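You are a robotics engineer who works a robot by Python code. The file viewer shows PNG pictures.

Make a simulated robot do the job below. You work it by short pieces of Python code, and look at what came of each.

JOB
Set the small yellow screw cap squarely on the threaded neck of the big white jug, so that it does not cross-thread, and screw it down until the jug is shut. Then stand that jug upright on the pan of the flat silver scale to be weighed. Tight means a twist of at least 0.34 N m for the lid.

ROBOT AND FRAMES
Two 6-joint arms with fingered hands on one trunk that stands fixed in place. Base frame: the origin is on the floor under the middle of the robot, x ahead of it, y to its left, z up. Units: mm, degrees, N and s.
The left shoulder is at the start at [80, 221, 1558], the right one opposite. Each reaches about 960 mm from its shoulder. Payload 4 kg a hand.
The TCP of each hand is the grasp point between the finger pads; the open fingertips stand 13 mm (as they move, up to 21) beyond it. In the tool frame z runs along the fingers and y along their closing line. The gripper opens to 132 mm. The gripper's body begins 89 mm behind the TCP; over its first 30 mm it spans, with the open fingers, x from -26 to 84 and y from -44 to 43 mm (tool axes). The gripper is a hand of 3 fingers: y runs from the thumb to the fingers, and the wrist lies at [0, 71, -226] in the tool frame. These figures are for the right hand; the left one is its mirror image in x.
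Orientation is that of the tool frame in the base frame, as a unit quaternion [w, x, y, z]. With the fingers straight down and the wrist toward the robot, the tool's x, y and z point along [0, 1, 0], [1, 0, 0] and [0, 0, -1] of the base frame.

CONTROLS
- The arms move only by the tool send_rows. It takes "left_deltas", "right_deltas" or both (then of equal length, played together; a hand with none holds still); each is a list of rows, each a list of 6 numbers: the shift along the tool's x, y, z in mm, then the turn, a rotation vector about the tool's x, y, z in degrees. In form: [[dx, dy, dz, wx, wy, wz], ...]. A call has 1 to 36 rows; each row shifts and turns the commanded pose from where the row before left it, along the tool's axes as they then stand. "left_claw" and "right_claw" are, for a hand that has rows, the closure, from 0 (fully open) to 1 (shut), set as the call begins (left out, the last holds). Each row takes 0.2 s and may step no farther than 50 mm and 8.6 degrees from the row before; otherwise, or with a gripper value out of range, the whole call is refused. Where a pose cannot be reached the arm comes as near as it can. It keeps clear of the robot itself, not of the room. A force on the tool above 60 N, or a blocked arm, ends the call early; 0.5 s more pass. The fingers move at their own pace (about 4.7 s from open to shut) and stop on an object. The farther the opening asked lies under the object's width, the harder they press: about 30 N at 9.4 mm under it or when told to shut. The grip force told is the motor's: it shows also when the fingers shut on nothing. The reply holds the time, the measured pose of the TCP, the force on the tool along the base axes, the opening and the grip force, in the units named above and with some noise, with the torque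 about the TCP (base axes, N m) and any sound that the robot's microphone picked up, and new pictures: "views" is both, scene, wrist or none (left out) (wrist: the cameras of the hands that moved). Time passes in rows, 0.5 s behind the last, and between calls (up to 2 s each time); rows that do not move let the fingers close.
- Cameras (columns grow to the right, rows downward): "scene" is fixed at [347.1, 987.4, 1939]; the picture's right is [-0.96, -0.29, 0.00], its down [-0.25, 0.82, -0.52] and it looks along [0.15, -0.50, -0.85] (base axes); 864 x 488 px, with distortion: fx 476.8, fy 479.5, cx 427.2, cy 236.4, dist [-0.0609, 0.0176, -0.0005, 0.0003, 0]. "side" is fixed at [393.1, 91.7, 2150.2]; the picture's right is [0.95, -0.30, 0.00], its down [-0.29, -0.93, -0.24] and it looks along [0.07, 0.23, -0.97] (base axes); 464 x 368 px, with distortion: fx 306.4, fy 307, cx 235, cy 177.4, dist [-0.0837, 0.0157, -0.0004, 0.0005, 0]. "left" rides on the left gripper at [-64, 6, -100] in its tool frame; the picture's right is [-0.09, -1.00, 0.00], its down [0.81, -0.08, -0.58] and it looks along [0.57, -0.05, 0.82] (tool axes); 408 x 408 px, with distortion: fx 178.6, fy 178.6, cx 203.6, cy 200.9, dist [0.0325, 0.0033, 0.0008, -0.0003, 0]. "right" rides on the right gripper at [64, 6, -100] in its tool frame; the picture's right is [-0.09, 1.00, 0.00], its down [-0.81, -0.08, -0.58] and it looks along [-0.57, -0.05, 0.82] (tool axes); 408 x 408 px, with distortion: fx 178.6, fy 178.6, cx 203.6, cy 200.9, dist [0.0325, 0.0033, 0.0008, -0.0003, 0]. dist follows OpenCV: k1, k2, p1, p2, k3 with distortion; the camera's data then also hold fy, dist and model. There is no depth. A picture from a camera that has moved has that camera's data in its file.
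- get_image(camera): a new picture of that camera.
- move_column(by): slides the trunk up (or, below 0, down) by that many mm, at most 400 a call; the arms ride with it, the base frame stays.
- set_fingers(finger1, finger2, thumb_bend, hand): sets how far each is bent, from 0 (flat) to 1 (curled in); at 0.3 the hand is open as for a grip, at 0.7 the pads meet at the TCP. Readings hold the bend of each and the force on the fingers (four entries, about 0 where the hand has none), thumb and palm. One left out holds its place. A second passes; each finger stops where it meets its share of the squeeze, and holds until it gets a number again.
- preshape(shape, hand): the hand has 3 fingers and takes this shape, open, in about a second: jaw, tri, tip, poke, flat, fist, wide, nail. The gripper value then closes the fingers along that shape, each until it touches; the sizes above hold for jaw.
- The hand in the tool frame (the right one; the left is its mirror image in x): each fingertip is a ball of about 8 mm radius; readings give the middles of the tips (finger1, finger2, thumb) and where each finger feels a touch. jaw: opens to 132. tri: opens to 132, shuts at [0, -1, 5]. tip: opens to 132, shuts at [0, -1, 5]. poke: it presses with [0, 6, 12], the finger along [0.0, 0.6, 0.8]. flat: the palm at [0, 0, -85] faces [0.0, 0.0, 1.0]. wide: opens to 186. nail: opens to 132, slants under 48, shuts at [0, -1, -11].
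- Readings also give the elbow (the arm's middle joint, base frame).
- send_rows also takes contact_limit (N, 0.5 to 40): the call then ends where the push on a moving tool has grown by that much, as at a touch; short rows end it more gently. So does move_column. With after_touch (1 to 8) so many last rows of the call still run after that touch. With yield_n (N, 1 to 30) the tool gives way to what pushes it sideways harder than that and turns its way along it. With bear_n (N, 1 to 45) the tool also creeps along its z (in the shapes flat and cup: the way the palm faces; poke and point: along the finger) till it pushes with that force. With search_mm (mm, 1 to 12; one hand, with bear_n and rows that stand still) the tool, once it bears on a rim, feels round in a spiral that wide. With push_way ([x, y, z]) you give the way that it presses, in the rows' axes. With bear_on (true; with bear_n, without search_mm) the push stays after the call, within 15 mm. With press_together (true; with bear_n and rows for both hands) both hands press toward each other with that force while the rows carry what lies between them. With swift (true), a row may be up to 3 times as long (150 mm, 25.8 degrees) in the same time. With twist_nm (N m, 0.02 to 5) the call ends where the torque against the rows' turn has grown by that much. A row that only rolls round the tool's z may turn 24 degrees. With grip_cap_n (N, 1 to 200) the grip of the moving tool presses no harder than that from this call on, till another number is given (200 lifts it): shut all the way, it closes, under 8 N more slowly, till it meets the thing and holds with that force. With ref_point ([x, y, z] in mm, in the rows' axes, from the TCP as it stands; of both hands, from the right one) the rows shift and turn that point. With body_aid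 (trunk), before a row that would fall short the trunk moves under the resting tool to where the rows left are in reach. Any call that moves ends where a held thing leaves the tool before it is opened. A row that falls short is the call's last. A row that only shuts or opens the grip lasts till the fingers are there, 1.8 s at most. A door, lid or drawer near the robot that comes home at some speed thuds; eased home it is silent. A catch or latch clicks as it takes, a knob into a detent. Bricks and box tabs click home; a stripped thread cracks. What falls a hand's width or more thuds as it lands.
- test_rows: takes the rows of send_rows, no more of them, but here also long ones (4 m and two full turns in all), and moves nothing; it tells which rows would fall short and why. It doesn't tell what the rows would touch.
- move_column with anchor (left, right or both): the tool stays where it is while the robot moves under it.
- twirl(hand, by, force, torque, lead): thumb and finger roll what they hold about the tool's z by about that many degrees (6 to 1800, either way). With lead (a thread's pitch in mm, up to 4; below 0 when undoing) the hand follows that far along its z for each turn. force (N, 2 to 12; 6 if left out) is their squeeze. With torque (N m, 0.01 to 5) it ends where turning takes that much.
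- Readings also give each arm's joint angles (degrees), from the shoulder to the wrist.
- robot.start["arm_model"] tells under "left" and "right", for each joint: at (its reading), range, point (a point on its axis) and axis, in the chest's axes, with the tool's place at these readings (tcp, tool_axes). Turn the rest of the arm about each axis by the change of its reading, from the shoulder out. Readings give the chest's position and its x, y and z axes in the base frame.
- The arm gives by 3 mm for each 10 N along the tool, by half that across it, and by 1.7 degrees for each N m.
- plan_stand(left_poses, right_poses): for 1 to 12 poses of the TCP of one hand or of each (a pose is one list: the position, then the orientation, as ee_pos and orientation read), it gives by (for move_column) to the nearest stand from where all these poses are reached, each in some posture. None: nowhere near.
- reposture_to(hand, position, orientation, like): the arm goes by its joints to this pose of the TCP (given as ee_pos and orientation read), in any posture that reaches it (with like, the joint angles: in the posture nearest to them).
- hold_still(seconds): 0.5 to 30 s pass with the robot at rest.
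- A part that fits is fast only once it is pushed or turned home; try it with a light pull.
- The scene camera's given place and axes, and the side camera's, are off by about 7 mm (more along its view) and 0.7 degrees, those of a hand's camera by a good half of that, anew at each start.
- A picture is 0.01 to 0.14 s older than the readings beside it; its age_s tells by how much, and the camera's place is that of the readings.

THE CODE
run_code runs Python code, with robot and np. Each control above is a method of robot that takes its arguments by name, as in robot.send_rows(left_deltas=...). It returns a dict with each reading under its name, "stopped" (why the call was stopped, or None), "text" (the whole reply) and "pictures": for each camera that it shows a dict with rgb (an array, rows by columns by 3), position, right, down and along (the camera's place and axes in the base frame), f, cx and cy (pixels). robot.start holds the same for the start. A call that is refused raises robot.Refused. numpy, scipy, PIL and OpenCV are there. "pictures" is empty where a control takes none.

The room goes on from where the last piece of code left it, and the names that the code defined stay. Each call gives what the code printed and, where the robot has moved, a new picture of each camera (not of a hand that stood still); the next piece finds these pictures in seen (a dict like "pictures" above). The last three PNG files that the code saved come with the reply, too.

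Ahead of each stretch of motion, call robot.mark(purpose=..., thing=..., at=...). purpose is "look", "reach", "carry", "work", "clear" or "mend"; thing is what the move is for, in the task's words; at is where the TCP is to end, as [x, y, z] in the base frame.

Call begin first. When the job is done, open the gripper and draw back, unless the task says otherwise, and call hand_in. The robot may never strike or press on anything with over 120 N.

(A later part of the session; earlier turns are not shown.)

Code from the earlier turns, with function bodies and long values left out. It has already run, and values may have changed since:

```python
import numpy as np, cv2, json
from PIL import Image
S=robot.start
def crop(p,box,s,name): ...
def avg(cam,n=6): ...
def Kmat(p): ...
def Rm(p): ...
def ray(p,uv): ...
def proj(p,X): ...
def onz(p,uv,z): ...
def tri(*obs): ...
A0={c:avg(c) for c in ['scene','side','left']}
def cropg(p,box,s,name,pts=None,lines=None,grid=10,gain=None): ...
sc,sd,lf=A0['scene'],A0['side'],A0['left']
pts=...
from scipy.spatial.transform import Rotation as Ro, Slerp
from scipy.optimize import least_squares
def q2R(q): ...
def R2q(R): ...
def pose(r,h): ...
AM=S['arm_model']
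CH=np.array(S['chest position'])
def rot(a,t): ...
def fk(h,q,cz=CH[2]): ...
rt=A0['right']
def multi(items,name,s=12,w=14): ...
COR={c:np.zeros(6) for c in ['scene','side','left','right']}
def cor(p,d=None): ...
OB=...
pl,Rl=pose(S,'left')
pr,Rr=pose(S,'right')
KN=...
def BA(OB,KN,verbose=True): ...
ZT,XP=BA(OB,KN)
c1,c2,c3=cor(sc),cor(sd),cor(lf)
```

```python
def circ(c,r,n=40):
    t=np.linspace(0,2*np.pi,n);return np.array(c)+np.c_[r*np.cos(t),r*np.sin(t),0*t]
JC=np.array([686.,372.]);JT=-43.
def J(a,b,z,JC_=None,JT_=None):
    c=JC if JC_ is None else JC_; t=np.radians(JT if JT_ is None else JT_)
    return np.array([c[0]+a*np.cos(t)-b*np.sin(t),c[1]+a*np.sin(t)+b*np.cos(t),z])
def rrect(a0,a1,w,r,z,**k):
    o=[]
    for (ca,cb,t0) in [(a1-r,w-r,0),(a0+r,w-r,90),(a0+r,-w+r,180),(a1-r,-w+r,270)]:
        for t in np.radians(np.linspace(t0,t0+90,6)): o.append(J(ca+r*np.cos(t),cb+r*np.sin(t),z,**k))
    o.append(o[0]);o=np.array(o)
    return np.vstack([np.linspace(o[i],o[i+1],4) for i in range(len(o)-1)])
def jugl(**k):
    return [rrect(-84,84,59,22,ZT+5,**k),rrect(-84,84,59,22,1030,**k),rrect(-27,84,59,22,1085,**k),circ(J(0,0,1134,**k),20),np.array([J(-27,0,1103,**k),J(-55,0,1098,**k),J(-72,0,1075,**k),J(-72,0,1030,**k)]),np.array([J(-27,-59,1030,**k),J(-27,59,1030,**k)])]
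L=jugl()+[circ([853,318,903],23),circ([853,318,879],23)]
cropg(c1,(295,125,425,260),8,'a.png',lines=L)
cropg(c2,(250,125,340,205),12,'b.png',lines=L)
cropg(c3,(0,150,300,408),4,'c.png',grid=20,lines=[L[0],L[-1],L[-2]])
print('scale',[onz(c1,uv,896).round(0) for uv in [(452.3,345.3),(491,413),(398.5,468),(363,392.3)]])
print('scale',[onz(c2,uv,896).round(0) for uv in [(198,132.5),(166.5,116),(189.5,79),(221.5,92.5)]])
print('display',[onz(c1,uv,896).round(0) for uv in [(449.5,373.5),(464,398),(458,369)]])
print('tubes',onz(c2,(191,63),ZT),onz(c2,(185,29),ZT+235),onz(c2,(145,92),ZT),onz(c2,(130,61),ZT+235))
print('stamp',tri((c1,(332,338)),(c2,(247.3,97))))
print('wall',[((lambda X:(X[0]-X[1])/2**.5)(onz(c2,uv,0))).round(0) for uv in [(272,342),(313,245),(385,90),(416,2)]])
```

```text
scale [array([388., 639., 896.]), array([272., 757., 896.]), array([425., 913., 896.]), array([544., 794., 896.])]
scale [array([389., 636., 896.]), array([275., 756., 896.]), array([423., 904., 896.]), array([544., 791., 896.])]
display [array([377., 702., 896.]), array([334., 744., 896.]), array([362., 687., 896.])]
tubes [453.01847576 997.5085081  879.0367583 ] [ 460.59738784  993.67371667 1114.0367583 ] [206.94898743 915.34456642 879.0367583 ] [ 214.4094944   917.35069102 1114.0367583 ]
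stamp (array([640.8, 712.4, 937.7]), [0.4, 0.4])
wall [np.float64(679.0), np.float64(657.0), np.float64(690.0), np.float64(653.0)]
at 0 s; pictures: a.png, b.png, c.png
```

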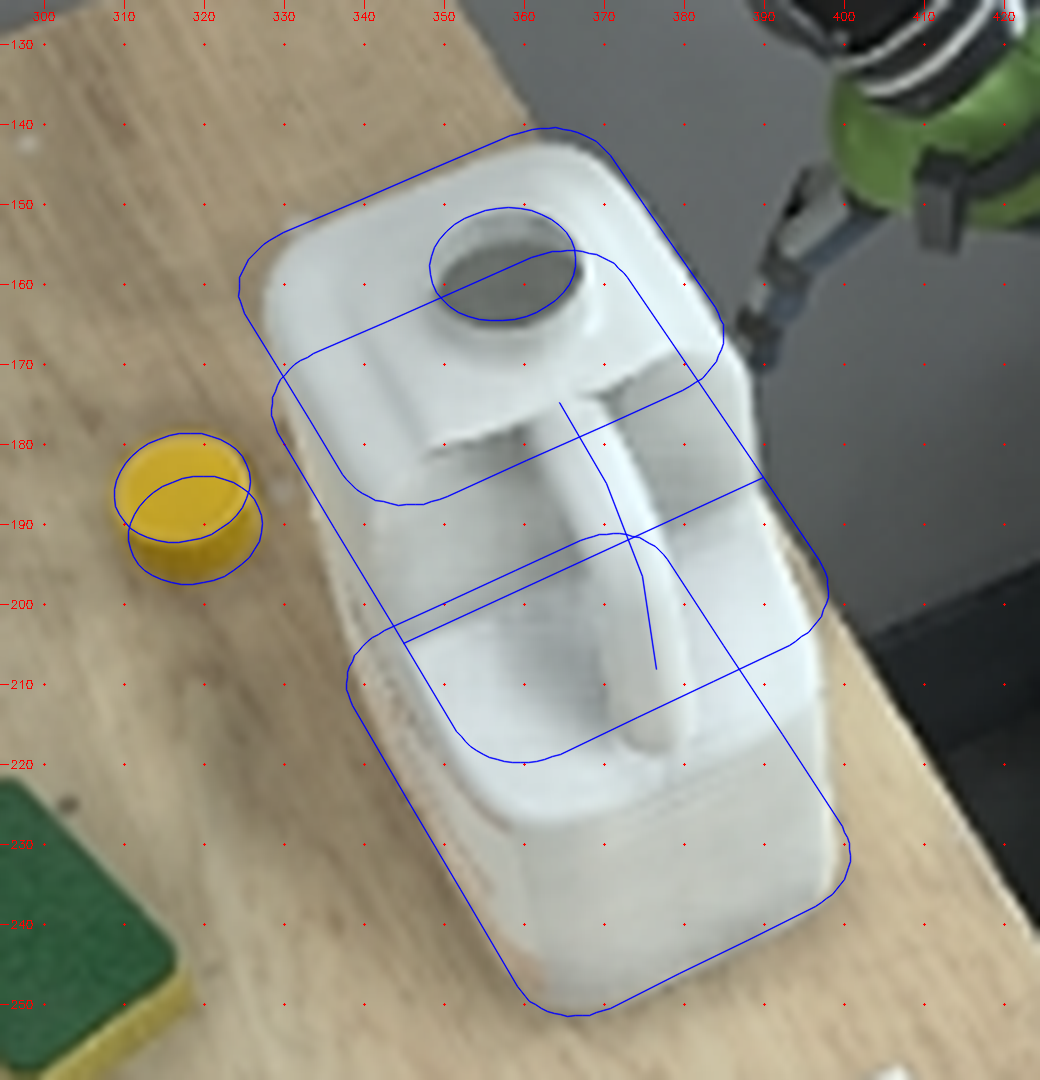

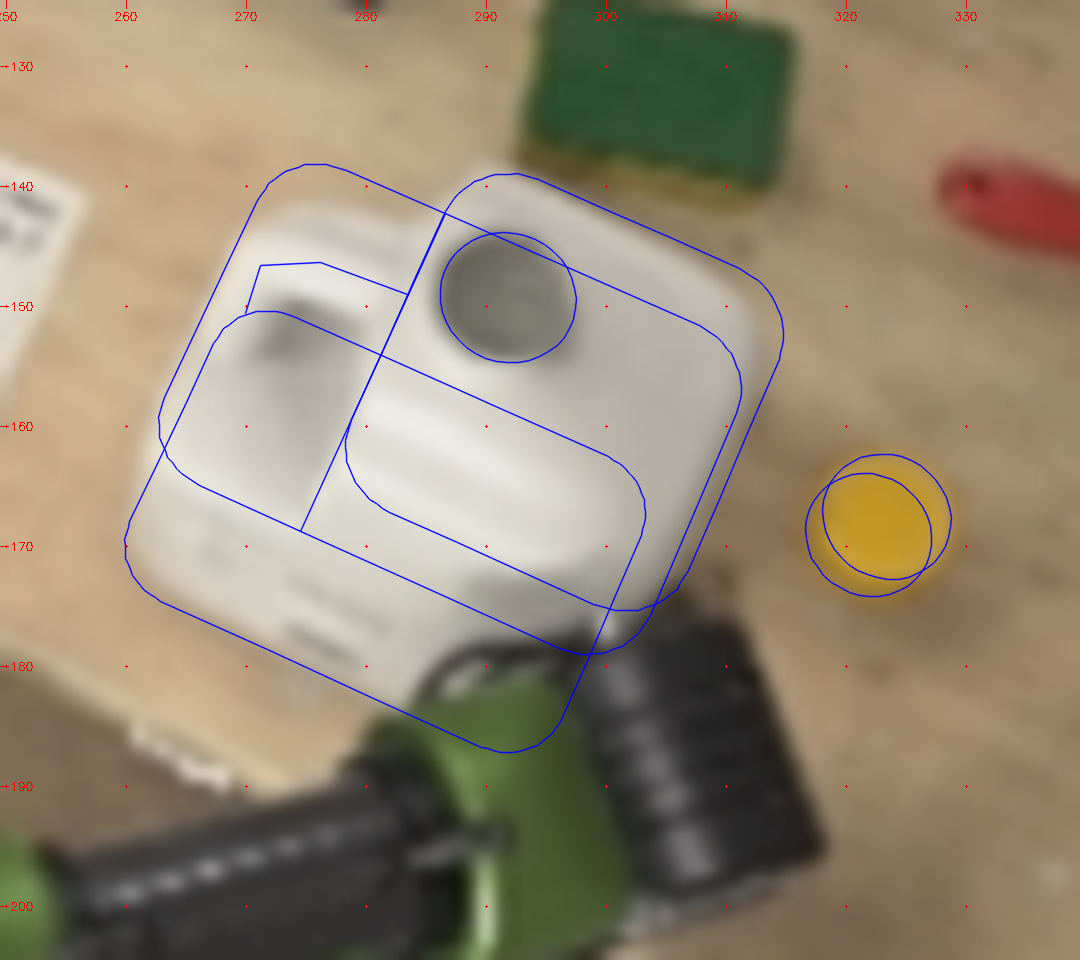

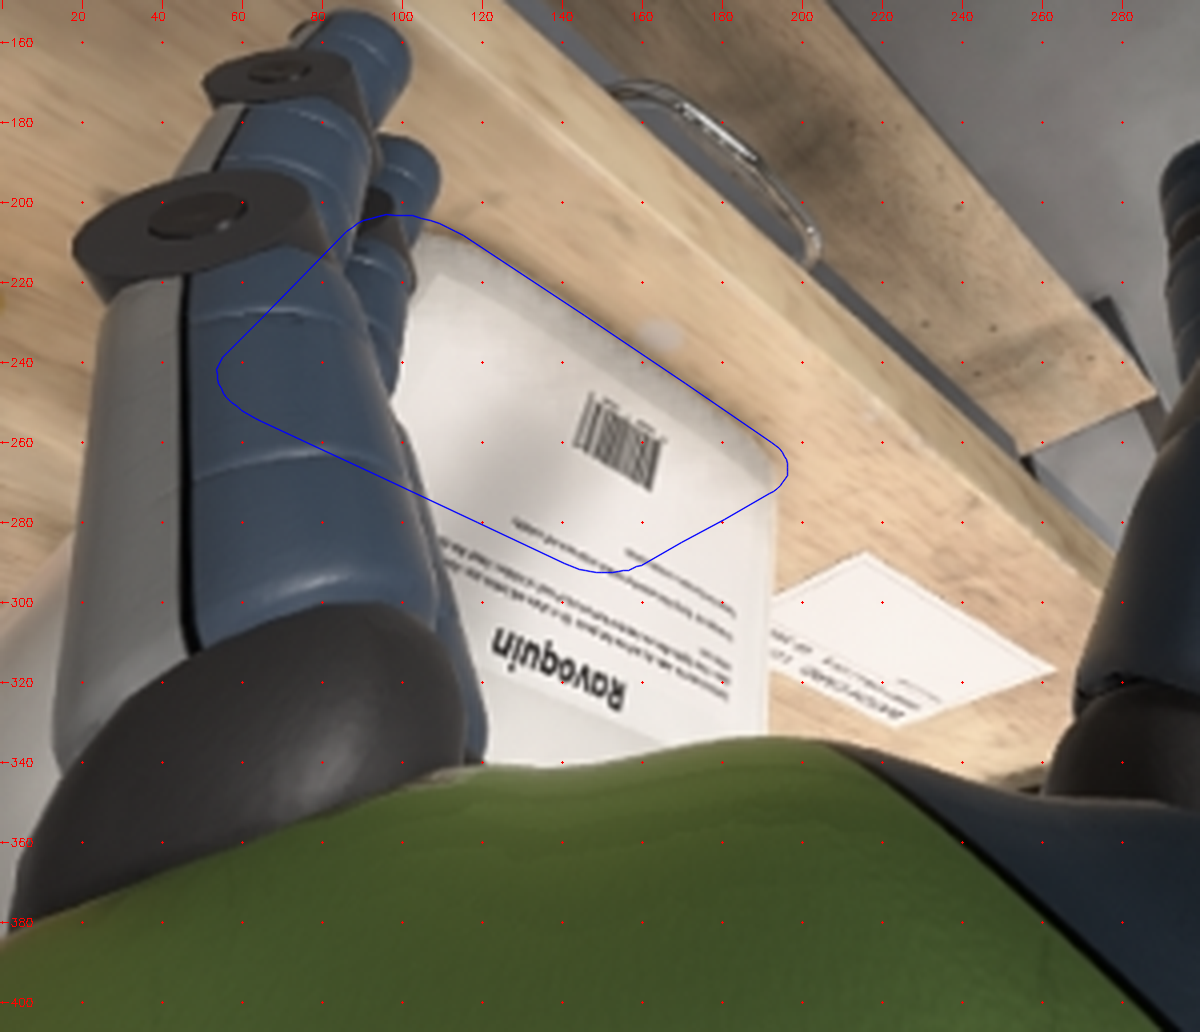

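```python
JC=np.array([685.,373.]);JT=-43.
WT=np.array([0,70.7,-225.6]); A7=np.array([0,-0.6428,0.766])  # wrist in tool frame, last axis (toward hand)
L1,L2=376.9,344.2
def ik(h,p,R,cz,flip=False):
    sg=1 if h=='left' else -1
    Sh=np.array([80.4,221*sg,cz+.4]);W=p+R@WT;d=W-Sh;D=np.linalg.norm(d)
    if D>=L1+L2: return None
    yaw=np.arctan2(d[1],d[0]);pit=np.arctan2(d[2],np.hypot(d[0],d[1]))
    a=np.arccos((L1*L1+D*D-L2*L2)/(2*L1*D));b=np.arccos((L2*L2+D*D-L1*L1)/(2*L2*D))
    e=np.array([np.cos(yaw),np.sin(yaw),0]);n=np.array([-e[1],e[0],0]);up=np.array([0,0,1.])
    E=Sh+L1*(np.cos(pit-a)*e+np.sin(pit-a)*up)
    fp=pit+b+np.radians(6.32);f=np.cos(fp)*e+np.sin(fp)*up;u=np.cross(f,n)
    t=R@A7
    q6=-np.arccos(np.clip(t@f,-1,1)); m=np.cross(f,t); m/=np.linalg.norm(m)+1e-12
    if flip: q6=-q6;m=-m
    r5=np.arctan2(np.cross(n,m)@f,n@m)
    r7=np.arctan2(np.cross(m,R[:,0])@t,m@R[:,0])
    q=np.degrees([sg*yaw,pit-a,0,a+b,-sg*r5,q6,-sg*r7])+[0,45.17+38.85-.2,0,12.1,0,0,0]
    return dict(q=q,S=Sh,E=E,W=W,f=f,m=m,n=n,t=t,D=D)
LIM=np.array(AM['left']['range'])
def marg(q): 
    i=[0,1,3,4,5,6];return min((q[i]-LIM[i,0]).min(),(LIM[i,1]-q[i]).min())
for h in ['left','right']:
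    qt=[20,50,0,50,30,-60,70];p,R,_,_=fk(h,qt);print(ik(h,p,R,CH[2])['q'].round(1))
def hand_sph(h,op=132):
    sg=-1 if h=='left' else 1;y=op/2+8;o=[]
    for yy in(-18,0,18): o.append([0,yy,-113,31])
    o+=[[sg*66,6,-104,19],[sg*40,6,-115,14]]
    for x,s in[(12,1),(-12,1),(0,-1)]:
        kn=s*(0.5*y+22)
        for t in(0,.33,.66): o.append([x,s*30+(kn-s*30)*t,-88+45*t,13])
        for t in(0,.25,.5,.75,1): o.append([x,kn+(s*y-kn)*t,-43+50*t,12-4*t])
    return np.array(o,float)
def spheres(h,p,R,k,op=132):
    H=hand_sph(h,op);o=[np.c_[p+H[:,:3]@R.T,H[:,3]]];a=[]
    W=k['W']
    for s in(30,60,90): a.append([*(W+k['t']*s),33])
    for s in(-16,0,16): a.append([*(W+k['m']*s),37])
    for s,r in[(30,42),(60,44),(90,42),(120,35),(150,35),(180,35),(210,45),(240,47),(270,50),(300,52)]: a.append([*(W-k['f']*s),r])
    for s in(-20,20): a.append([*(k['E']+k['n']*s),56])
    for s in np.linspace(0,1,8): a.append([*(k['E']+(k['S']-k['E'])*s),55+15*s])
    return np.vstack(o+[np.array(a)])
def sd_rbox(Q,a0,a1,w,r,z0,z1):
    dx=np.abs(Q[:,0]-(a0+a1)/2)-((a1-a0)/2-r);dy=np.abs(Q[:,1])-(w-r)
    d=np.hypot(np.maximum(dx,0),np.maximum(dy,0))+np.minimum(np.maximum(dx,dy),0)-r
    dz=np.abs(Q[:,2]-(z0+z1)/2)-(z1-z0)/2
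    return np.hypot(np.maximum(d,0),np.maximum(dz,0))+np.minimum(np.maximum(d,dz),0)
def toJ(X,c=None,t=None):
    c=JC if c is None else c;t=np.radians(JT if t is None else t);X=np.atleast_2d(X);d=X[:,:2]-c
    return np.c_[d@[np.cos(t),np.sin(t)],d@[-np.sin(t),np.cos(t)],X[:,2]]
def sd_jug(X):
    Q=toJ(X)
    return np.min([sd_rbox(Q,-83,83,58,22,879,1030),sd_rbox(Q,-35,83,58,22,879,1083),sd_rbox(Q,-30,60,50,15,879,1100),sd_rbox(Q,-28,35,42,10,879,1113),sd_rbox(Q,-21,21,21,21,879,1135),sd_rbox(Q,-85,0,12,10,879,1113)],0)
def sd_tab(X):
    Q=toJ(X,np.array([902.,12.6]),-45.);return sd_rbox(Q-[0,325,0],-1600,0,325,1,800,879)
def sd_wall(X): return 690-(X[:,0]-X[:,1])/2**.5
def clear(h,p,R,cz,op=132,flip=False):
    k=ik(h,p,R,cz,flip)
    if k is None: return None
    s=spheres(h,p,R,k,op);k['s']=s
    k['jug']=(sd_jug(s[:,:3])-s[:,3]).min();k['tab']=(sd_tab(s[:,:3])-s[:,3]).min();k['wall']=(sd_wall(s[:,:3])-s[:,3]).min();k['marg']=marg(k['q']);return k
R0=np.array([[0,1,0],[1,0,0],[0,0,-1.]]).T
def Rz(a): return rot(np.array([0,0,1.]),np.radians(a))
def Rt(phi,lx=0,ly=0): return Rz(phi)@R0@rot(np.array([1.,0,0]),np.radians(lx))@rot(np.array([0,1.,0]),np.radians(ly))
CAP=np.array([853.,318,895]);res=[]
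for phi in range(-180,180,10):
  for lx in range(-30,31,5):
    for ly in range(-50,51,5):
      R=Rt(phi,lx,ly);p=CAP-R[:,2]*5;W=p+R@WT;hd=np.hypot(W[0]-80.4,W[1]-221)
      if hd>712: continue
      cz=W[2]+np.sqrt(713**2-hd**2)
      k=clear('left',p,R,cz,75)
      if k and k['marg']>2: res.append((phi,lx,ly,round(cz),round(k['jug']),round(k['tab']),round(np.degrees(np.arccos(-R[2,2]))),k['q'].round(0).tolist()))
for lxm in (0,5,10,15,30):
  print('lx<=',lxm)
  for th in(0,10,20,30,40):
    c=sorted([r for r in res if r[4]>=th and abs(r[1])<=lxm],key=lambda r:(r[6],-r[4]))[:2]
    print(th,c)
```

```text
[ 20.   49.6   0.   50.   30.  -60.   70. ]
[ 20.   49.6   0.   50.   30.  -60.   70. ]
lx<= 0
0 [(-80, 0, 20, 1201, 3, 2, 20, [1.0, 68.0, 0.0, 29.0, -43.0, -87.0, -76.0]), (170, 0, -20, 1291, 0, 2, 20, [3.0, 61.0, 0.0, 29.0, -9.0, -47.0, 163.0])]
10 [(170, 0, -25, 1298, 10, 1, 25, [1.0, 60.0, 0.0, 29.0, -16.0, -46.0, 166.0]), (170, 0, -30, 1299, 23, 0, 30, [-0.0, 59.0, 0.0, 29.0, -23.0, -44.0, 169.0])]
20 [(170, 0, -30, 1299, 23, 0, 30, [-0.0, 59.0, 0.0, 29.0, -23.0, -44.0, 169.0]), (160, 0, -35, 1351, 22, -1, 35, [-0.0, 54.0, 0.0, 29.0, -20.0, -35.0, 159.0])]
30 [(160, 0, -40, 1352, 30, -1, 40, [-2.0, 53.0, 0.0, 29.0, -29.0, -33.0, 164.0]), (160, 0, -45, 1348, 30, -2, 45, [-3.0, 52.0, 0.0, 29.0, -38.0, -32.0, 169.0])]
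40 []
lx<= 5
0 [(-160, 5, -10, 1239, 3, 0, 11, [2.0, 66.0, 0.0, 29.0, -24.0, -55.0, -159.0]), (-160, 5, -15, 1189, 13, -1, 16, [1.0, 69.0, 0.0, 29.0, -29.0, -61.0, -160.0])]
10 [(-160, 5, -15, 1189, 13, -1, 16, [1.0, 69.0, 0.0, 29.0, -29.0, -61.0, -160.0]), (-170, 5, -20, 1249, 18, -2, 21, [0.0, 64.0, 0.0, 29.0, -28.0, -53.0, -168.0])]
20 [(-170, 5, -25, 1220, 33, -3, 25, [-1.0, 66.0, 0.0, 29.0, -33.0, -56.0, -168.0]), (-170, 5, -30, 1181, 33, -4, 30, [-3.0, 68.0, 0.0, 29.0, -38.0, -59.0, -169.0])]
30 [(-170, 5, -25, 1220, 33, -3, 25, [-1.0, 66.0, 0.0, 29.0, -33.0, -56.0, -168.0]), (-170, 5, -30, 1181, 33, -4, 30, [-3.0, 68.0, 0.0, 29.0, -38.0, -59.0, -169.0])]
40 []
lx<= 10
0 [(-140, 10, -5, 1235, 4, -3, 11, [1.0, 65.0, 0.0, 29.0, -38.0, -60.0, -134.0]), (-160, 5, -10, 1239, 3, 0, 11, [2.0, 66.0, 0.0, 29.0, -24.0, -55.0, -159.0])]
10 [(-150, 10, -10, 1251, 13, -4, 14, [1.0, 64.0, 0.0, 29.0, -36.0, -56.0, -143.0]), (-160, 5, -15, 1189, 13, -1, 16, [1.0, 69.0, 0.0, 29.0, -29.0, -61.0, -160.0])]
20 [(-150, 10, -15, 1180, 21, -5, 18, [-1.0, 69.0, 0.0, 29.0, -39.0, -63.0, -147.0]), (-160, 10, -20, 1237, 28, -6, 22, [-1.0, 64.0, 0.0, 29.0, -39.0, -55.0, -153.0])]
30 [(-170, 5, -25, 1220, 33, -3, 25, [-1.0, 66.0, 0.0, 29.0, -33.0, -56.0, -168.0]), (-160, 10, -25, 1180, 36, -7, 27, [-2.0, 68.0, 0.0, 29.0, -42.0, -61.0, -156.0])]
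40 []
lx<= 15
0 [(-140, 10, -5, 1235, 4, -3, 11, [1.0, 65.0, 0.0, 29.0, -38.0, -60.0, -134.0]), (-160, 5, -10, 1239, 3, 0, 11, [2.0, 66.0, 0.0, 29.0, -24.0, -55.0, -159.0])]
10 [(-150, 10, -10, 1251, 13, -4, 14, [1.0, 64.0, 0.0, 29.0, -36.0, -56.0, -143.0]), (-160, 5, -15, 1189, 13, -1, 16, [1.0, 69.0, 0.0, 29.0, -29.0, -61.0, -160.0])]
20 [(-150, 10, -15, 1180, 21, -5, 18, [-1.0, 69.0, 0.0, 29.0, -39.0, -63.0, -147.0]), (-160, 10, -20, 1237, 28, -6, 22, [-1.0, 64.0, 0.0, 29.0, -39.0, -55.0, -153.0])]
30 [(-170, 5, -25, 1220, 33, -3, 25, [-1.0, 66.0, 0.0, 29.0, -33.0, -56.0, -168.0]), (-160, 10, -25, 1180, 36, -7, 27, [-2.0, 68.0, 0.0, 29.0, -42.0, -61.0, -156.0])]
40 []
lx<= 30
0 [(-140, 10, -5, 1235, 4, -3, 11, [1.0, 65.0, 0.0, 29.0, -38.0, -60.0, -134.0]), (-160, 5, -10, 1239, 3, 0, 11, [2.0, 66.0, 0.0, 29.0, -24.0, -55.0, -159.0])]
10 [(-150, 10, -10, 1251, 13, -4, 14, [1.0, 64.0, 0.0, 29.0, -36.0, -56.0, -143.0]), (-160, 5, -15, 1189, 13, -1, 16, [1.0, 69.0, 0.0, 29.0, -29.0, -61.0, -160.0])]
20 [(-150, 10, -15, 1180, 21, -5, 18, [-1.0, 69.0, 0.0, 29.0, -39.0, -63.0, -147.0]), (-160, 10, -20, 1237, 28, -6, 22, [-1.0, 64.0, 0.0, 29.0, -39.0, -55.0, -153.0])]
30 [(-170, 5, -25, 1220, 33, -3, 25, [-1.0, 66.0, 0.0, 29.0, -33.0, -56.0, -168.0]), (-160, 10, -25, 1180, 36, -7, 27, [-2.0, 68.0, 0.0, 29.0, -42.0, -61.0, -156.0])]
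40 [(-160, 20, -40, 1109, 40, -16, 44, [-7.0, 70.0, 0.0, 29.0, -63.0, -64.0, -151.0]), (-150, 30, -35, 1085, 46, -22, 45, [-8.0, 71.0, 0.0, 29.0, -72.0, -68.0, -137.0])]
at 0 s; pictures: none, as the robot has not moved
```

```python
def spheres(h,p,R,k,op=132):
    H=hand_sph(h,op);o=[np.c_[p+H[:,:3]@R.T,H[:,3]]];a=[]
    W=k['W']
    for s in(30,60,90): a.append([*(W+k['t']*s),31])
    for s in(-16,0,16): a.append([*(W+k['m']*s),34])
    for s,r in[(30,38),(60,38),(90,36),(120,30),(150,30),(180,30),(210,40),(240,42),(270,45),(300,48)]: a.append([*(W-k['f']*s),r])
    for s in(-20,20): a.append([*(k['E']+k['n']*s),56])
    for s in np.linspace(0,1,8): a.append([*(k['E']+(k['S']-k['E'])*s),55+15*s])
    return np.vstack(o+[np.array(a)])
NH=len(hand_sph('left'));print(NH)
res=[]
TP=np.array([[12,29,5],[-12,29,5],[0,-31,4.]])
for phi in list(range(140,200,4))+list(range(-110,-20,5)):
  for lx in range(-8,12,2):
    for ly in (range(-40,-5,2) if phi>0 else range(10,41,2)):
      R=Rt(phi,lx,ly);p=CAP-R[:,2]*5;W=p+R@WT;hd=np.hypot(W[0]-80.4,W[1]-221)
      if hd>712: continue
      cz=W[2]+np.sqrt(713**2-hd**2)
      k=clear('left',p,R,cz,72)
      if k and k['marg']>2:
        s=k['s'];i=int(np.argmin(sd_jug(s[:,:3])-s[:,3]))
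        res.append((phi,lx,ly,round(cz),round(k['jug']),i,round(np.ptp((TP@R.T)[:,2]),1),k['q'].round(0).tolist()))
for name,f in [('J7>0',lambda r:r[-1][6]>0),('J7<-120',lambda r:r[-1][6]<-120),('mid',lambda r:-120<r[-1][6]<0)]:
  print(name)
  for th in(10,15,20,25,30):
    for c in sorted([r for r in res if r[4]>=th and f(r)],key=lambda r:(r[6],-r[4]))[:2]: print(th,c)
for lx,ly in[(0,0),(-6,0),(-9,0),(-12,0),(0,-27)]:
  for cz in(1480,1530,1575):
    ok=[]
    for phi in range(190,-171,-10):
        R=Rt(phi,lx,ly);k=clear('left',np.array([685,373,1132.])-R[:,2]*5,R,cz,50)
        ok.append('#' if k and k['marg']>1 and k['D']<714 else '.')
    print(lx,ly,cz,''.join(ok))
```

```text
29
J7>0
10 (176, -2, -20, 1224, 12, 37, np.float64(8.2), [2.0, 67.0, 0.0, 29.0, -14.0, -56.0, 170.0])
10 (176, -4, -22, 1163, 15, 37, np.float64(9.0), [1.0, 72.0, 0.0, 29.0, -15.0, -63.0, 168.0])
15 (176, -4, -22, 1163, 15, 37, np.float64(9.0), [1.0, 72.0, 0.0, 29.0, -15.0, -63.0, 168.0])
15 (176, -4, -24, 1171, 21, 37, np.float64(9.7), [1.0, 71.0, 0.0, 29.0, -17.0, -62.0, 169.0])
20 (176, -4, -24, 1171, 21, 37, np.float64(9.7), [1.0, 71.0, 0.0, 29.0, -17.0, -62.0, 169.0])
20 (176, -4, -26, 1176, 27, 37, np.float64(10.5), [0.0, 70.0, 0.0, 29.0, -20.0, -61.0, 169.0])
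25 (176, -4, -26, 1176, 27, 37, np.float64(10.5), [0.0, 70.0, 0.0, 29.0, -20.0, -61.0, 169.0])
25 (172, -4, -26, 1226, 25, 36, np.float64(10.5), [0.0, 66.0, 0.0, 29.0, -17.0, -56.0, 166.0])
30 (176, -4, -28, 1179, 32, 20, np.float64(11.2), [-1.0, 69.0, 0.0, 29.0, -22.0, -60.0, 169.0])
30 (172, -6, -28, 1180, 30, 37, np.float64(11.2), [-0.0, 70.0, 0.0, 29.0, -19.0, -61.0, 164.0])
J7<-120
10 (196, 4, -12, 1232, 10, 37, np.float64(7.7), [2.0, 66.0, 0.0, 29.0, -23.0, -56.0, -164.0])
10 (196, 4, -14, 1217, 13, 37, np.float64(8.0), [2.0, 67.0, 0.0, 29.0, -25.0, -58.0, -164.0])
15 (196, 4, -16, 1199, 18, 37, np.float64(8.4), [1.0, 69.0, 0.0, 29.0, -26.0, -59.0, -165.0])
15 (192, 4, -16, 1236, 16, 36, np.float64(8.4), [1.0, 65.0, 0.0, 29.0, -24.0, -55.0, -168.0])
20 (196, 4, -18, 1177, 23, 37, np.float64(8.8), [0.0, 70.0, 0.0, 29.0, -28.0, -61.0, -165.0])
20 (192, 4, -18, 1225, 21, 37, np.float64(8.8), [1.0, 66.0, 0.0, 29.0, -26.0, -56.0, -168.0])
25 (192, 4, -20, 1211, 26, 37, np.float64(9.2), [0.0, 67.0, 0.0, 29.0, -28.0, -57.0, -168.0])
25 (192, 4, -22, 1196, 31, 37, np.float64(9.6), [-0.0, 68.0, 0.0, 29.0, -30.0, -59.0, -168.0])
30 (192, 4, -22, 1196, 31, 37, np.float64(9.6), [-0.0, 68.0, 0.0, 29.0, -30.0, -59.0, -168.0])
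30 (192, 4, -24, 1177, 35, 20, np.float64(10.0), [-1.0, 69.0, 0.0, 29.0, -32.0, -61.0, -169.0])
mid
10 (-75, 2, 22, 1178, 11, 0, np.float64(9.0), [-0.0, 70.0, 0.0, 29.0, -46.0, -91.0, -71.0])
10 (-75, 4, 22, 1152, 14, 3, np.float64(9.6), [-1.0, 72.0, 0.0, 29.0, -48.0, -92.0, -73.0])
15 (-65, 4, 28, 1150, 16, 0, np.float64(11.2), [-2.0, 71.0, 0.0, 29.0, -51.0, -96.0, -62.0])
15 (-70, 6, 26, 1165, 17, 0, np.float64(12.4), [-2.0, 70.0, 0.0, 29.0, -52.0, -93.0, -66.0])
20 (-60, 6, 34, 1166, 20, 0, np.float64(13.8), [-4.0, 69.0, 0.0, 29.0, -56.0, -97.0, -53.0])
20 (-55, 4, 36, 1127, 21, 0, np.float64(14.1), [-4.0, 72.0, 0.0, 29.0, -56.0, -101.0, -50.0])
25 (-60, 10, 36, 1145, 25, 0, np.float64(18.2), [-5.0, 69.0, 0.0, 29.0, -61.0, -97.0, -54.0])
0 0 1480 .########..................########..
0 0 1530 .#########................#########..
0 0 1575 .###########.............##########..
-6 0 1480 .########..................########..
-6 0 1530 .#########................#########..
-6 0 1575 .###########.............##########..
-9 0 1480 .########..................########..
-9 0 1530 .#########................#########..
-9 0 1575 .###########.............##########..
-12 0 1480 .########..................########..
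-12 0 1530 .#########................#########..
-12 0 1575 .###########............###########..
0 -27 1480 .##########..................######..
0 -27 1530 .###########..................#####..
0 -27 1575 .############..................####..
at 0 s; pictures: none, as the robot has not moved
```

```python
def mkrows(p,R,poses):
    rows=[]
    for p2,R2 in poses:
        rows.append([*map(float,R.T@(p2-p)),*map(float,np.degrees(Ro.from_matrix(R.T@R2).as_rotvec()))]);p,R=p2,R2
    return rows
def line(p,R,p2,R2,step=35,astep=8,nmin=1):
    w=Ro.from_matrix(R.T@R2).as_rotvec();n=int(max(nmin,np.ceil(np.linalg.norm(p2-p)/step),np.ceil(np.degrees(np.linalg.norm(w))/astep)))
    return [(p+(p2-p)*t,R@Ro.from_rotvec(w*t).as_matrix()) for t in np.arange(1,n+1)/n]
def bez(P,t):
    P=[np.array(x,float) for x in P]
    while len(P)>1: P=[a*(1-t)+b*t for a,b in zip(P[:-1],P[1:])]
    return P[0]
def chk(poses,cz,op,h='left',every=1):
    for i,(p,R) in enumerate(poses):
        if i%every and i!=len(poses)-1: continue
        k=clear(h,p,R,cz[i] if np.ndim(cz) else cz,op)
        print(i,p.round(0),None if k is None else (k['q'].round(0).tolist(),'D',round(k['D']),'jug',round(k['jug']),'tab',round(k['tab']),'wall',round(k['wall'])))
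GP=(173,-4,-27);RG=Rt(*GP);PG=CAP-RG[:,2]*5
H1=np.array([800,228,1045.])
n=23;path1=[]
for i in range(1,n+1):
    t=i/n
    path1.append((bez([pl,(640,165,950),(750,160,1020),H1],t),Rt((GP[0]-8)*t,GP[1]*min(1,3*t),GP[2]*t)))
rows1=mkrows(pl,Rl,path1);print(np.linalg.norm(np.array(rows1)[:,3:],axis=1).max())
chk(path1,1557,120,every=2)
print(robot.test_rows(left_deltas=rows1)['text'])
chk([path1[-1]]*7,np.linspace(1557,1205,7),80)
PH=PG+[0,0,55]
path2=[(bez([H1,(850,265,1020),PH],t),Rt(GP[0]-8+8*t,*GP[1:])) for t in np.arange(1,7)/6]+line(PH,RG,PG,RG,20)
chk(path2,1205,80)
print(robot.plan_stand(left_poses=[[*map(float,PG),*R2q(RG)]]))
```

```text
7.282613451957225
0 [605. 214. 943.] ([1.0, 40.0, 0.0, 34.0, 6.0, -114.0, 7.0], 'D', 708, 'jug', 48, 'tab', 50, 'wall', 330)
2 [618. 202. 948.] ([2.0, 40.0, 0.0, 36.0, 16.0, -111.0, 20.0], 'D', 706, 'jug', 43, 'tab', 55, 'wall', 321)
4 [634. 192. 955.] ([2.0, 38.0, 0.0, 41.0, 25.0, -107.0, 33.0], 'D', 699, 'jug', 38, 'tab', 63, 'wall', 304)
6 [652. 185. 963.] ([3.0, 35.0, 0.0, 46.0, 32.0, -102.0, 45.0], 'D', 689, 'jug', 33, 'tab', 72, 'wall', 290)
8 [671. 180. 973.] ([3.0, 33.0, 0.0, 51.0, 36.0, -95.0, 58.0], 'D', 679, 'jug', 30, 'tab', 82, 'wall', 280)
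10 [691. 178. 984.] ([2.0, 32.0, 0.0, 55.0, 38.0, -86.0, 70.0], 'D', 670, 'jug', 29, 'tab', 93, 'wall', 273)
12 [711. 179. 996.] ([1.0, 31.0, 0.0, 59.0, 37.0, -77.0, 82.0], 'D', 662, 'jug', 29, 'tab', 104, 'wall', 254)
14 [ 731.  183. 1007.] ([-1.0, 31.0, 0.0, 60.0, 32.0, -67.0, 95.0], 'D', 658, 'jug', 27, 'tab', 112, 'wall', 233)
16 [ 751.  189. 1018.] ([-3.0, 32.0, 0.0, 59.0, 23.0, -58.0, 110.0], 'D', 660, 'jug', 25, 'tab', 120, 'wall', 219)
18 [ 769.  199. 1028.] ([-4.0, 35.0, 0.0, 56.0, 11.0, -51.0, 128.0], 'D', 670, 'jug', 25, 'tab', 130, 'wall', 212)
20 [ 786.  212. 1038.] ([-6.0, 40.0, 0.0, 47.0, -5.0, -46.0, 149.0], 'D', 688, 'jug', 26, 'tab', 139, 'wall', 211)
22 [ 800.  228. 1045.] ([-7.0, 50.0, 0.0, 30.0, -23.0, -41.0, 173.0], 'D', 713, 'jug', 27, 'tab', 147, 'wall', 207)
every row is in reach
left fingertips at the last pose, as now bent (base frame): [[731.0, 259.0, 1052.0], [725.0, 239.0, 1042.0], [872.0, 210.0, 1037.0]]
0 [ 800.  228. 1045.] ([-7.0, 50.0, 0.0, 30.0, -23.0, -41.0, 173.0], 'D', 713, 'jug', 43, 'tab', 148, 'wall', 207)
1 [ 800.  228. 1045.] ([-7.0, 46.0, 0.0, 46.0, -19.0, -53.0, 167.0], 'D', 689, 'jug', 43, 'tab', 148, 'wall', 207)
2 [ 800.  228. 1045.] ([-7.0, 47.0, 0.0, 55.0, -17.0, -62.0, 164.0], 'D', 671, 'jug', 43, 'tab', 148, 'wall', 207)
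3 [ 800.  228. 1045.] ([-7.0, 49.0, 0.0, 61.0, -16.0, -70.0, 161.0], 'D', 656, 'jug', 43, 'tab', 148, 'wall', 207)
4 [ 800.  228. 1045.] ([-7.0, 52.0, 0.0, 64.0, -16.0, -77.0, 159.0], 'D', 647, 'jug', 43, 'tab', 148, 'wall', 207)
5 [ 800.  228. 1045.] ([-7.0, 57.0, 0.0, 66.0, -15.0, -82.0, 157.0], 'D', 643, 'jug', 43, 'tab', 148, 'wall', 207)
6 [ 800.  228. 1045.] ([-7.0, 62.0, 0.0, 65.0, -15.0, -87.0, 156.0], 'D', 645, 'jug', 43, 'tab', 148, 'wall', 207)
0 [ 815.  241. 1036.] ([-6.0, 64.0, 0.0, 60.0, -15.0, -83.0, 157.0], 'D', 660, 'jug', 46, 'tab', 139, 'wall', 205)
1 [ 828.  254. 1024.] ([-5.0, 66.0, 0.0, 54.0, -16.0, -80.0, 159.0], 'D', 673, 'jug', 46, 'tab', 127, 'wall', 204)
2 [ 838.  268. 1010.] ([-4.0, 67.0, 0.0, 49.0, -16.0, -76.0, 160.0], 'D', 684, 'jug', 44, 'tab', 113, 'wall', 207)
3 [846. 283. 994.] ([-2.0, 68.0, 0.0, 44.0, -16.0, -72.0, 161.0], 'D', 693, 'jug', 40, 'tab', 97, 'wall', 211)
4 [851. 299. 975.] ([-1.0, 69.0, 0.0, 40.0, -17.0, -69.0, 163.0], 'D', 700, 'jug', 34, 'tab', 79, 'wall', 218)
5 [853. 316. 954.] ([-0.0, 69.0, 0.0, 36.0, -18.0, -65.0, 164.0], 'D', 706, 'jug', 28, 'tab', 58, 'wall', 228)
6 [853. 316. 936.] ([-0.0, 68.0, 0.0, 35.0, -18.0, -63.0, 164.0], 'D', 707, 'jug', 28, 'tab', 40, 'wall', 228)
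7 [853. 316. 918.] ([-0.0, 67.0, 0.0, 33.0, -18.0, -61.0, 165.0], 'D', 709, 'jug', 28, 'tab', 21, 'wall', 228)
8 [853. 316. 899.] ([-0.0, 67.0, 0.0, 31.0, -19.0, -59.0, 166.0], 'D', 711, 'jug', 27, 'tab', 3, 'wall', 228)
{'stopped': None, 'text': 'by: None', 'by': None, 'pictures': {}}
at 0 s; pictures: scene, side
```

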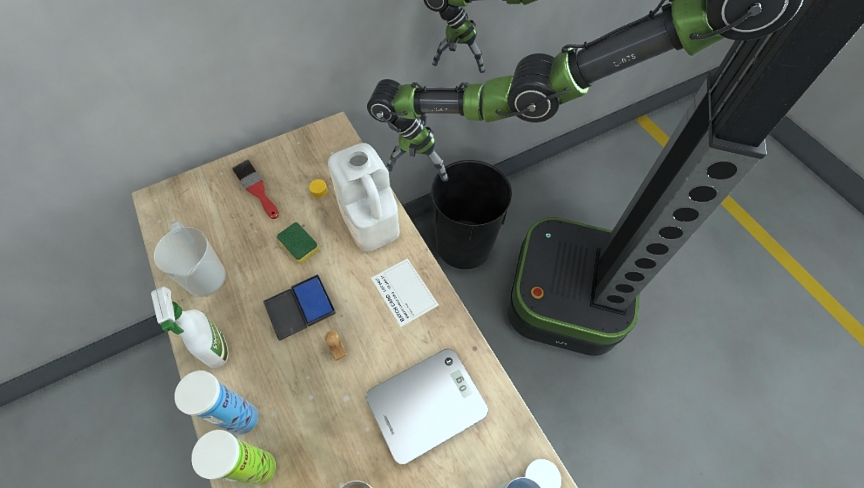

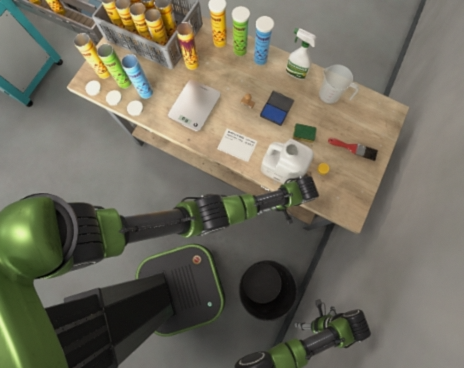

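```python
import time
def ps(p,R):
    t=time.time();by=robot.plan_stand(left_poses=[[*map(float,p),*R2q(R)]])['by']
    k=None if by is None else ik('left',p,R,1557.4+by)
    W=p+R@WT
    return by,'hd',round(np.hypot(W[0]-80.4,W[1]-221)),None if k is None else (k['q'].round(0).tolist(),round(k['D']))
for dx in (-5,-10,-20,-40,-70): print(dx,ps(PG+[dx,0,0],RG))
for g in [(170,0,-30),(165,0,-30),(160,0,-35),(192,4,-21),(205,10,-15),(170,-2,-27),(180,10,-20)]:
    R=Rt(*g);print(g,ps(CAP-R[:,2]*5,R))
```

```text
-5 (None, 'hd', 699, None)
-10 (None, 'hd', 694, None)
-20 (None, 'hd', 684, None)
-40 (-400.0, 'hd', 664, ([-0.0, 58.0, 0.0, 57.0, -16.0, -75.0, 161.0], 666))
-70 (-400.0, 'hd', 634, ([-0.0, 52.0, 0.0, 68.0, -16.0, -80.0, 159.0], 636))
(170, 0, -30) (-500.0, 'hd', 683, ([-0.0, 69.0, 0.0, 49.0, -16.0, -73.0, 157.0], 684))
(165, 0, -30) (-400.0, 'hd', 674, ([0.0, 59.0, 0.0, 52.0, -13.0, -65.0, 154.0], 677))
(160, 0, -35) (-400.0, 'hd', 661, ([-0.0, 56.0, 0.0, 58.0, -13.0, -64.0, 147.0], 665))
(192, 4, -21) (None, 'hd', 706, None)
(205, 10, -15) (None, 'hd', 700, None)
(170, -2, -27) (None, 'hd', 692, None)
(180, 10, -20) (-400.0, 'hd', 666, ([2.0, 58.0, 0.0, 56.0, -16.0, -63.0, 173.0], 668))
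at 0 s; pictures: scene, side
```

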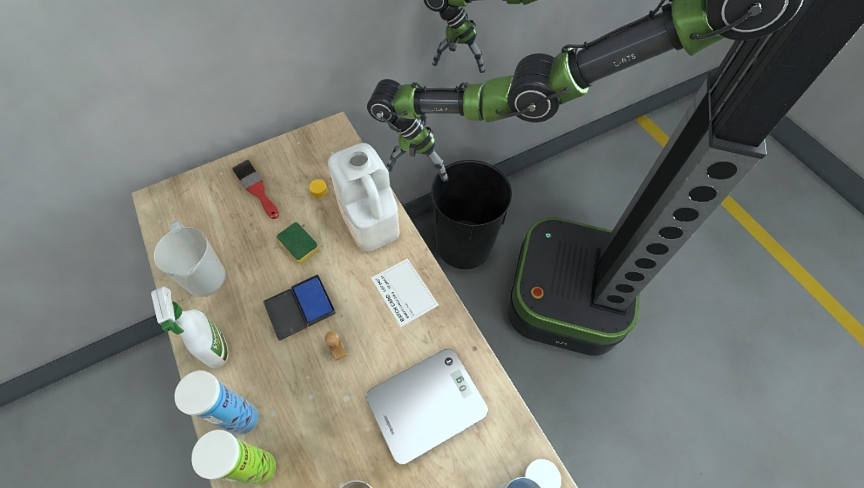

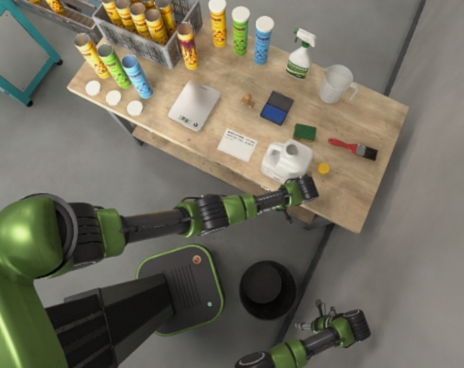

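```python
for dz,dx in[(352,0),(400,0),(400,8),(400,14),(400,25)]:
    print(dz,dx,robot.test_rows(left_deltas=mkrows(pl,Rl,path1[:-1]+[(H1+[0,0,dz],path1[-1][1]),(PG+[dx,0,dz],RG)]))['text'])
print(robot.test_rows(left_deltas=mkrows(pl,Rl,path1+[(PG,RG)]))['text'])
print('bin rim',tri((c1,(472,192)),(c2,(267.5,289.5))))
```

```text
352 0 every row is in reach
left fingertips at the last pose, as now bent (base frame): [[781.0, 337.0, 1259.0], [778.0, 316.0, 1248.0], [927.0, 308.0, 1244.0]]
400 0 every row is in reach
left fingertips at the last pose, as now bent (base frame): [[781.0, 337.0, 1307.0], [778.0, 316.0, 1296.0], [927.0, 308.0, 1292.0]]
400 8 every row is in reach
left fingertips at the last pose, as now bent (base frame): [[789.0, 337.0, 1307.0], [786.0, 316.0, 1296.0], [935.0, 308.0, 1292.0]]
400 14 every row is in reach
left fingertips at the last pose, as now bent (base frame): [[795.0, 337.0, 1307.0], [792.0, 316.0, 1296.0], [941.0, 308.0, 1292.0]]
400 25 left hand would fall short: row 24 (row 24: the arm is stretched; short by 15.0 mm and 1.0 degrees; no clear posture reaches the last pose from here; it does with the tool turned by [-4.0, -26.0, -14.0] degrees about the base axes; with body_aid the robot looks for a place from which the rows are in reach)
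left fingertips at the last pose, as now bent (base frame): [[806.0, 337.0, 1307.0], [803.0, 316.0, 1296.0], [952.0, 308.0, 1292.0]]
left hand would fall short: row 24 (row 24: joint 6 at its end (1 is at the shoulder); short by 177.0 mm and 8.0 degrees; the last pose is in reach with the trunk moved by -300.0 mm; with body_aid the robot looks for a place from which the rows are in reach)
left fingertips at the last pose, as now bent (base frame): [[781.0, 337.0, 907.0], [777.0, 316.0, 896.0], [927.0, 308.0, 892.0]]
bin rim (array([ 493.3, -139.5,  418.9]), [1.6, 1.6])
at 0 s; pictures: scene, side
```

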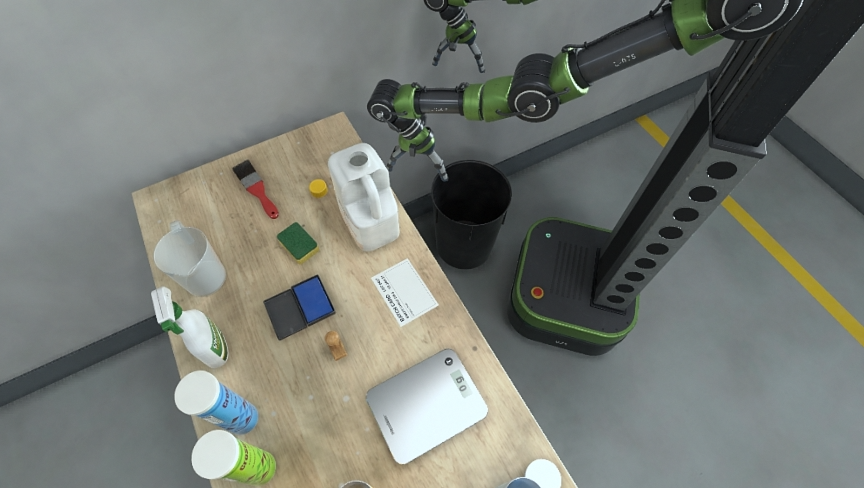

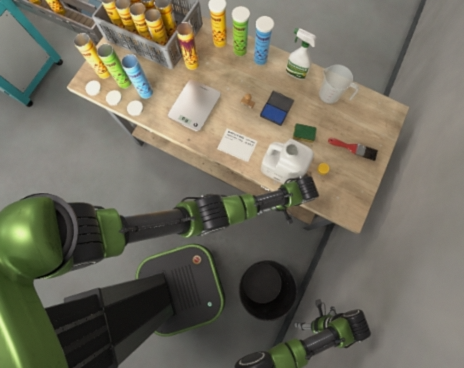

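```python
def show(r,h='left'):
    print({k:r.get(k) for k in ['t','stopped',h+'_ee_pos',h+'_ft_force',h+'_moment',h+'_opening',h+'_finger_force',h+'_finger forces',h+'_fingertips',h+'_joint angles','chest position']})
    known=set(S.keys())
    print('  extra',{k:v for k,v in r.items() if k not in known})
H1=np.array([797,222,1045.])
n=22;path1=[]
for i in range(1,n+1):
    t=i/n
    path1.append((bez([pl,(640,160,950),(750,152,1020),H1],t),Rt(160*t,GP[1]*min(1,3*t),GP[2]*t)))
chk(path1,1557,115,every=3)
robot.mark(purpose='reach',thing='small yellow screw cap',at=[853,316,899])
r=robot.send_rows(left_deltas=mkrows(pl,Rl,path1),left_claw=0.44);show(r)
```

```text
0 [605. 213. 943.] ([1.0, 40.0, 0.0, 34.0, 6.0, -114.0, 7.0], 'D', 708, 'jug', 51, 'tab', 50, 'wall', 329)
3 [627. 193. 952.] ([2.0, 39.0, 0.0, 38.0, 21.0, -109.0, 27.0], 'D', 703, 'jug', 44, 'tab', 59, 'wall', 309)
6 [655. 180. 965.] ([2.0, 35.0, 0.0, 47.0, 32.0, -101.0, 46.0], 'D', 689, 'jug', 39, 'tab', 74, 'wall', 285)
9 [685. 173. 981.] ([2.0, 33.0, 0.0, 54.0, 38.0, -90.0, 65.0], 'D', 675, 'jug', 37, 'tab', 89, 'wall', 270)
12 [717. 174. 999.] ([0.0, 31.0, 0.0, 59.0, 36.0, -75.0, 83.0], 'D', 662, 'jug', 37, 'tab', 107, 'wall', 247)
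15 [ 747.  182. 1017.] ([-2.0, 32.0, 0.0, 60.0, 27.0, -61.0, 104.0], 'D', 660, 'jug', 34, 'tab', 119, 'wall', 220)
18 [ 775.  198. 1033.] ([-5.0, 36.0, 0.0, 54.0, 8.0, -50.0, 131.0], 'D', 673, 'jug', 31, 'tab', 135, 'wall', 209)
21 [ 797.  222. 1045.] ([-7.0, 46.0, 0.0, 37.0, -17.0, -43.0, 164.0], 'D', 704, 'jug', 29, 'tab', 147, 'wall', 208)
{'t': 5.8, 'stopped': None, 'left_ee_pos': [794.3, 222.5, 1046.7], 'left_ft_force': [-0.1, -0.7, -1.7], 'left_moment': [0.01, 0.02, 0.01], 'left_opening': 73.4, 'left_finger_force': 0.0, 'left_finger forces': [0.0, 0.0, 0.0, 0.0, 0.0, 0.1], 'left_fingertips': [[-11.9, 44.4, 5.4], [12.7, 43.6, 6.2], [0.0, -45.9, 3.8]], 'left_joint angles': [-6.9, 43.9, 0.0, 42.3, -16.8, -44.8, 163.5], 'chest position': [6.2, -0.1, 1557.4]}
  extra {"left joints allow a turn about the tool's z of": [40.0, 0.0]}
at 6 s; pictures: scene, left, side
```

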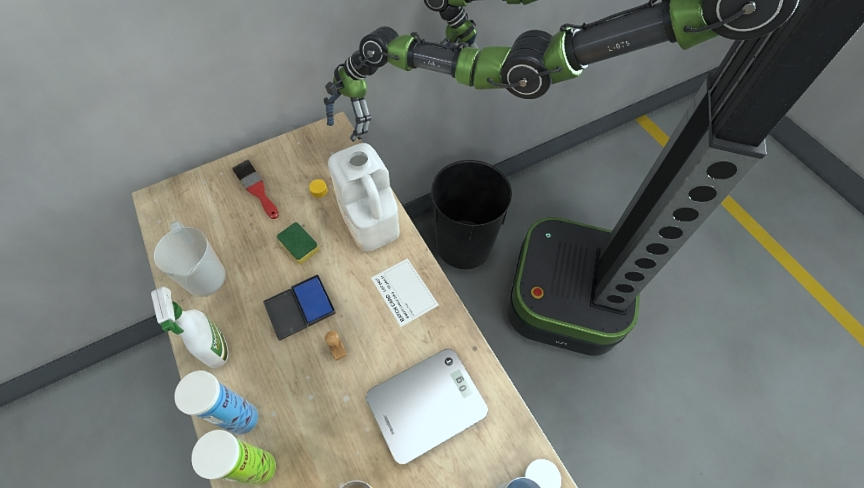

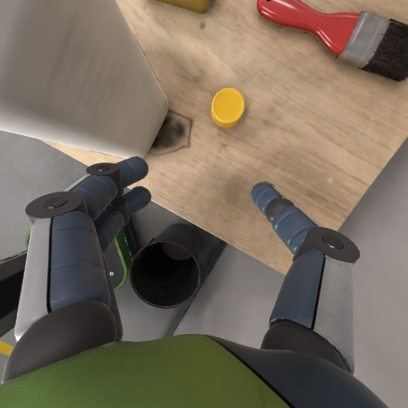

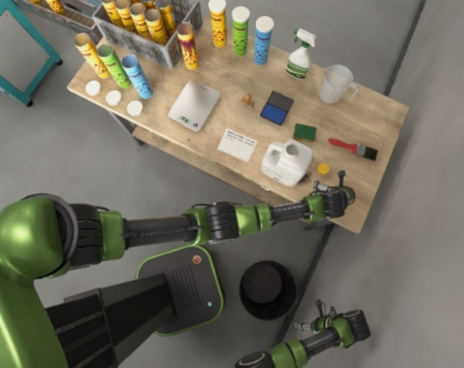

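```python
def snap(cams=('scene','side','left'),n=5):
    o={};P_=[];Q=[];T=[];F=[];M=[]
    for c in cams:
        ps_=[]
        for i in range(n):
            r=robot.get_image(camera=c);ps_.append(r['pictures'][c])
            if 'left_ee_pos' in r:
                p,R=pose(r,'left');P_.append(p);Q.append(R);T.append(r['left_fingertips']);F.append(r['left_ft_force']);M.append(r['left_moment'])
        q=dict(ps_[-1]);q['rgb']=np.mean([np.asarray(p['rgb'],float) for p in ps_],0);q['cam']=c
        for k in ['position','right','down','along']: q[k]=np.mean([p[k] for p in ps_],0)
        o[c]=q
    o['r']=r
    if P_: o.update(p=np.mean(P_,0),R=Ro.from_matrix(Q).mean().as_matrix(),tips=np.mean(T,0),F=np.mean(F,0),M=np.mean(M,0))
    return o
r1=r
A1=snap();print(A1.keys(),A1['r']['text'][:300])
if 'p' not in A1: A1['p'],A1['R']=pose(r1,'left');A1['tips']=np.array(r1['left_fingertips'])
print(A1['p'],np.degrees(Ro.from_matrix(path1[-1][1].T@A1['R']).as_rotvec()))
T=A1['p']+A1['tips']@A1['R'].T
L=[circ([853,318,903],23),circ([853,318,879],23),rrect(-82,82,57,22,884)]
cropg(cor(A1['left']),(90,0,370,240),5,'a.png',grid=20,lines=L,pts=np.vstack([T,XP['s2'],XP['s4']]))
cropg(cor(A1['scene']),(290,70,400,210),8,'b.png',pts=T)
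cropg(cor(A1['side']),(250,125,380,230),8,'c.png',pts=T)
```

```text
dict_keys(['scene', 'side', 'left', 'r']) taken
[ 794.3  222.5 1046.7] [ 0.22445485 -0.18457379  0.02842299]
at 6 s; pictures: a.png, b.png, c.png
```

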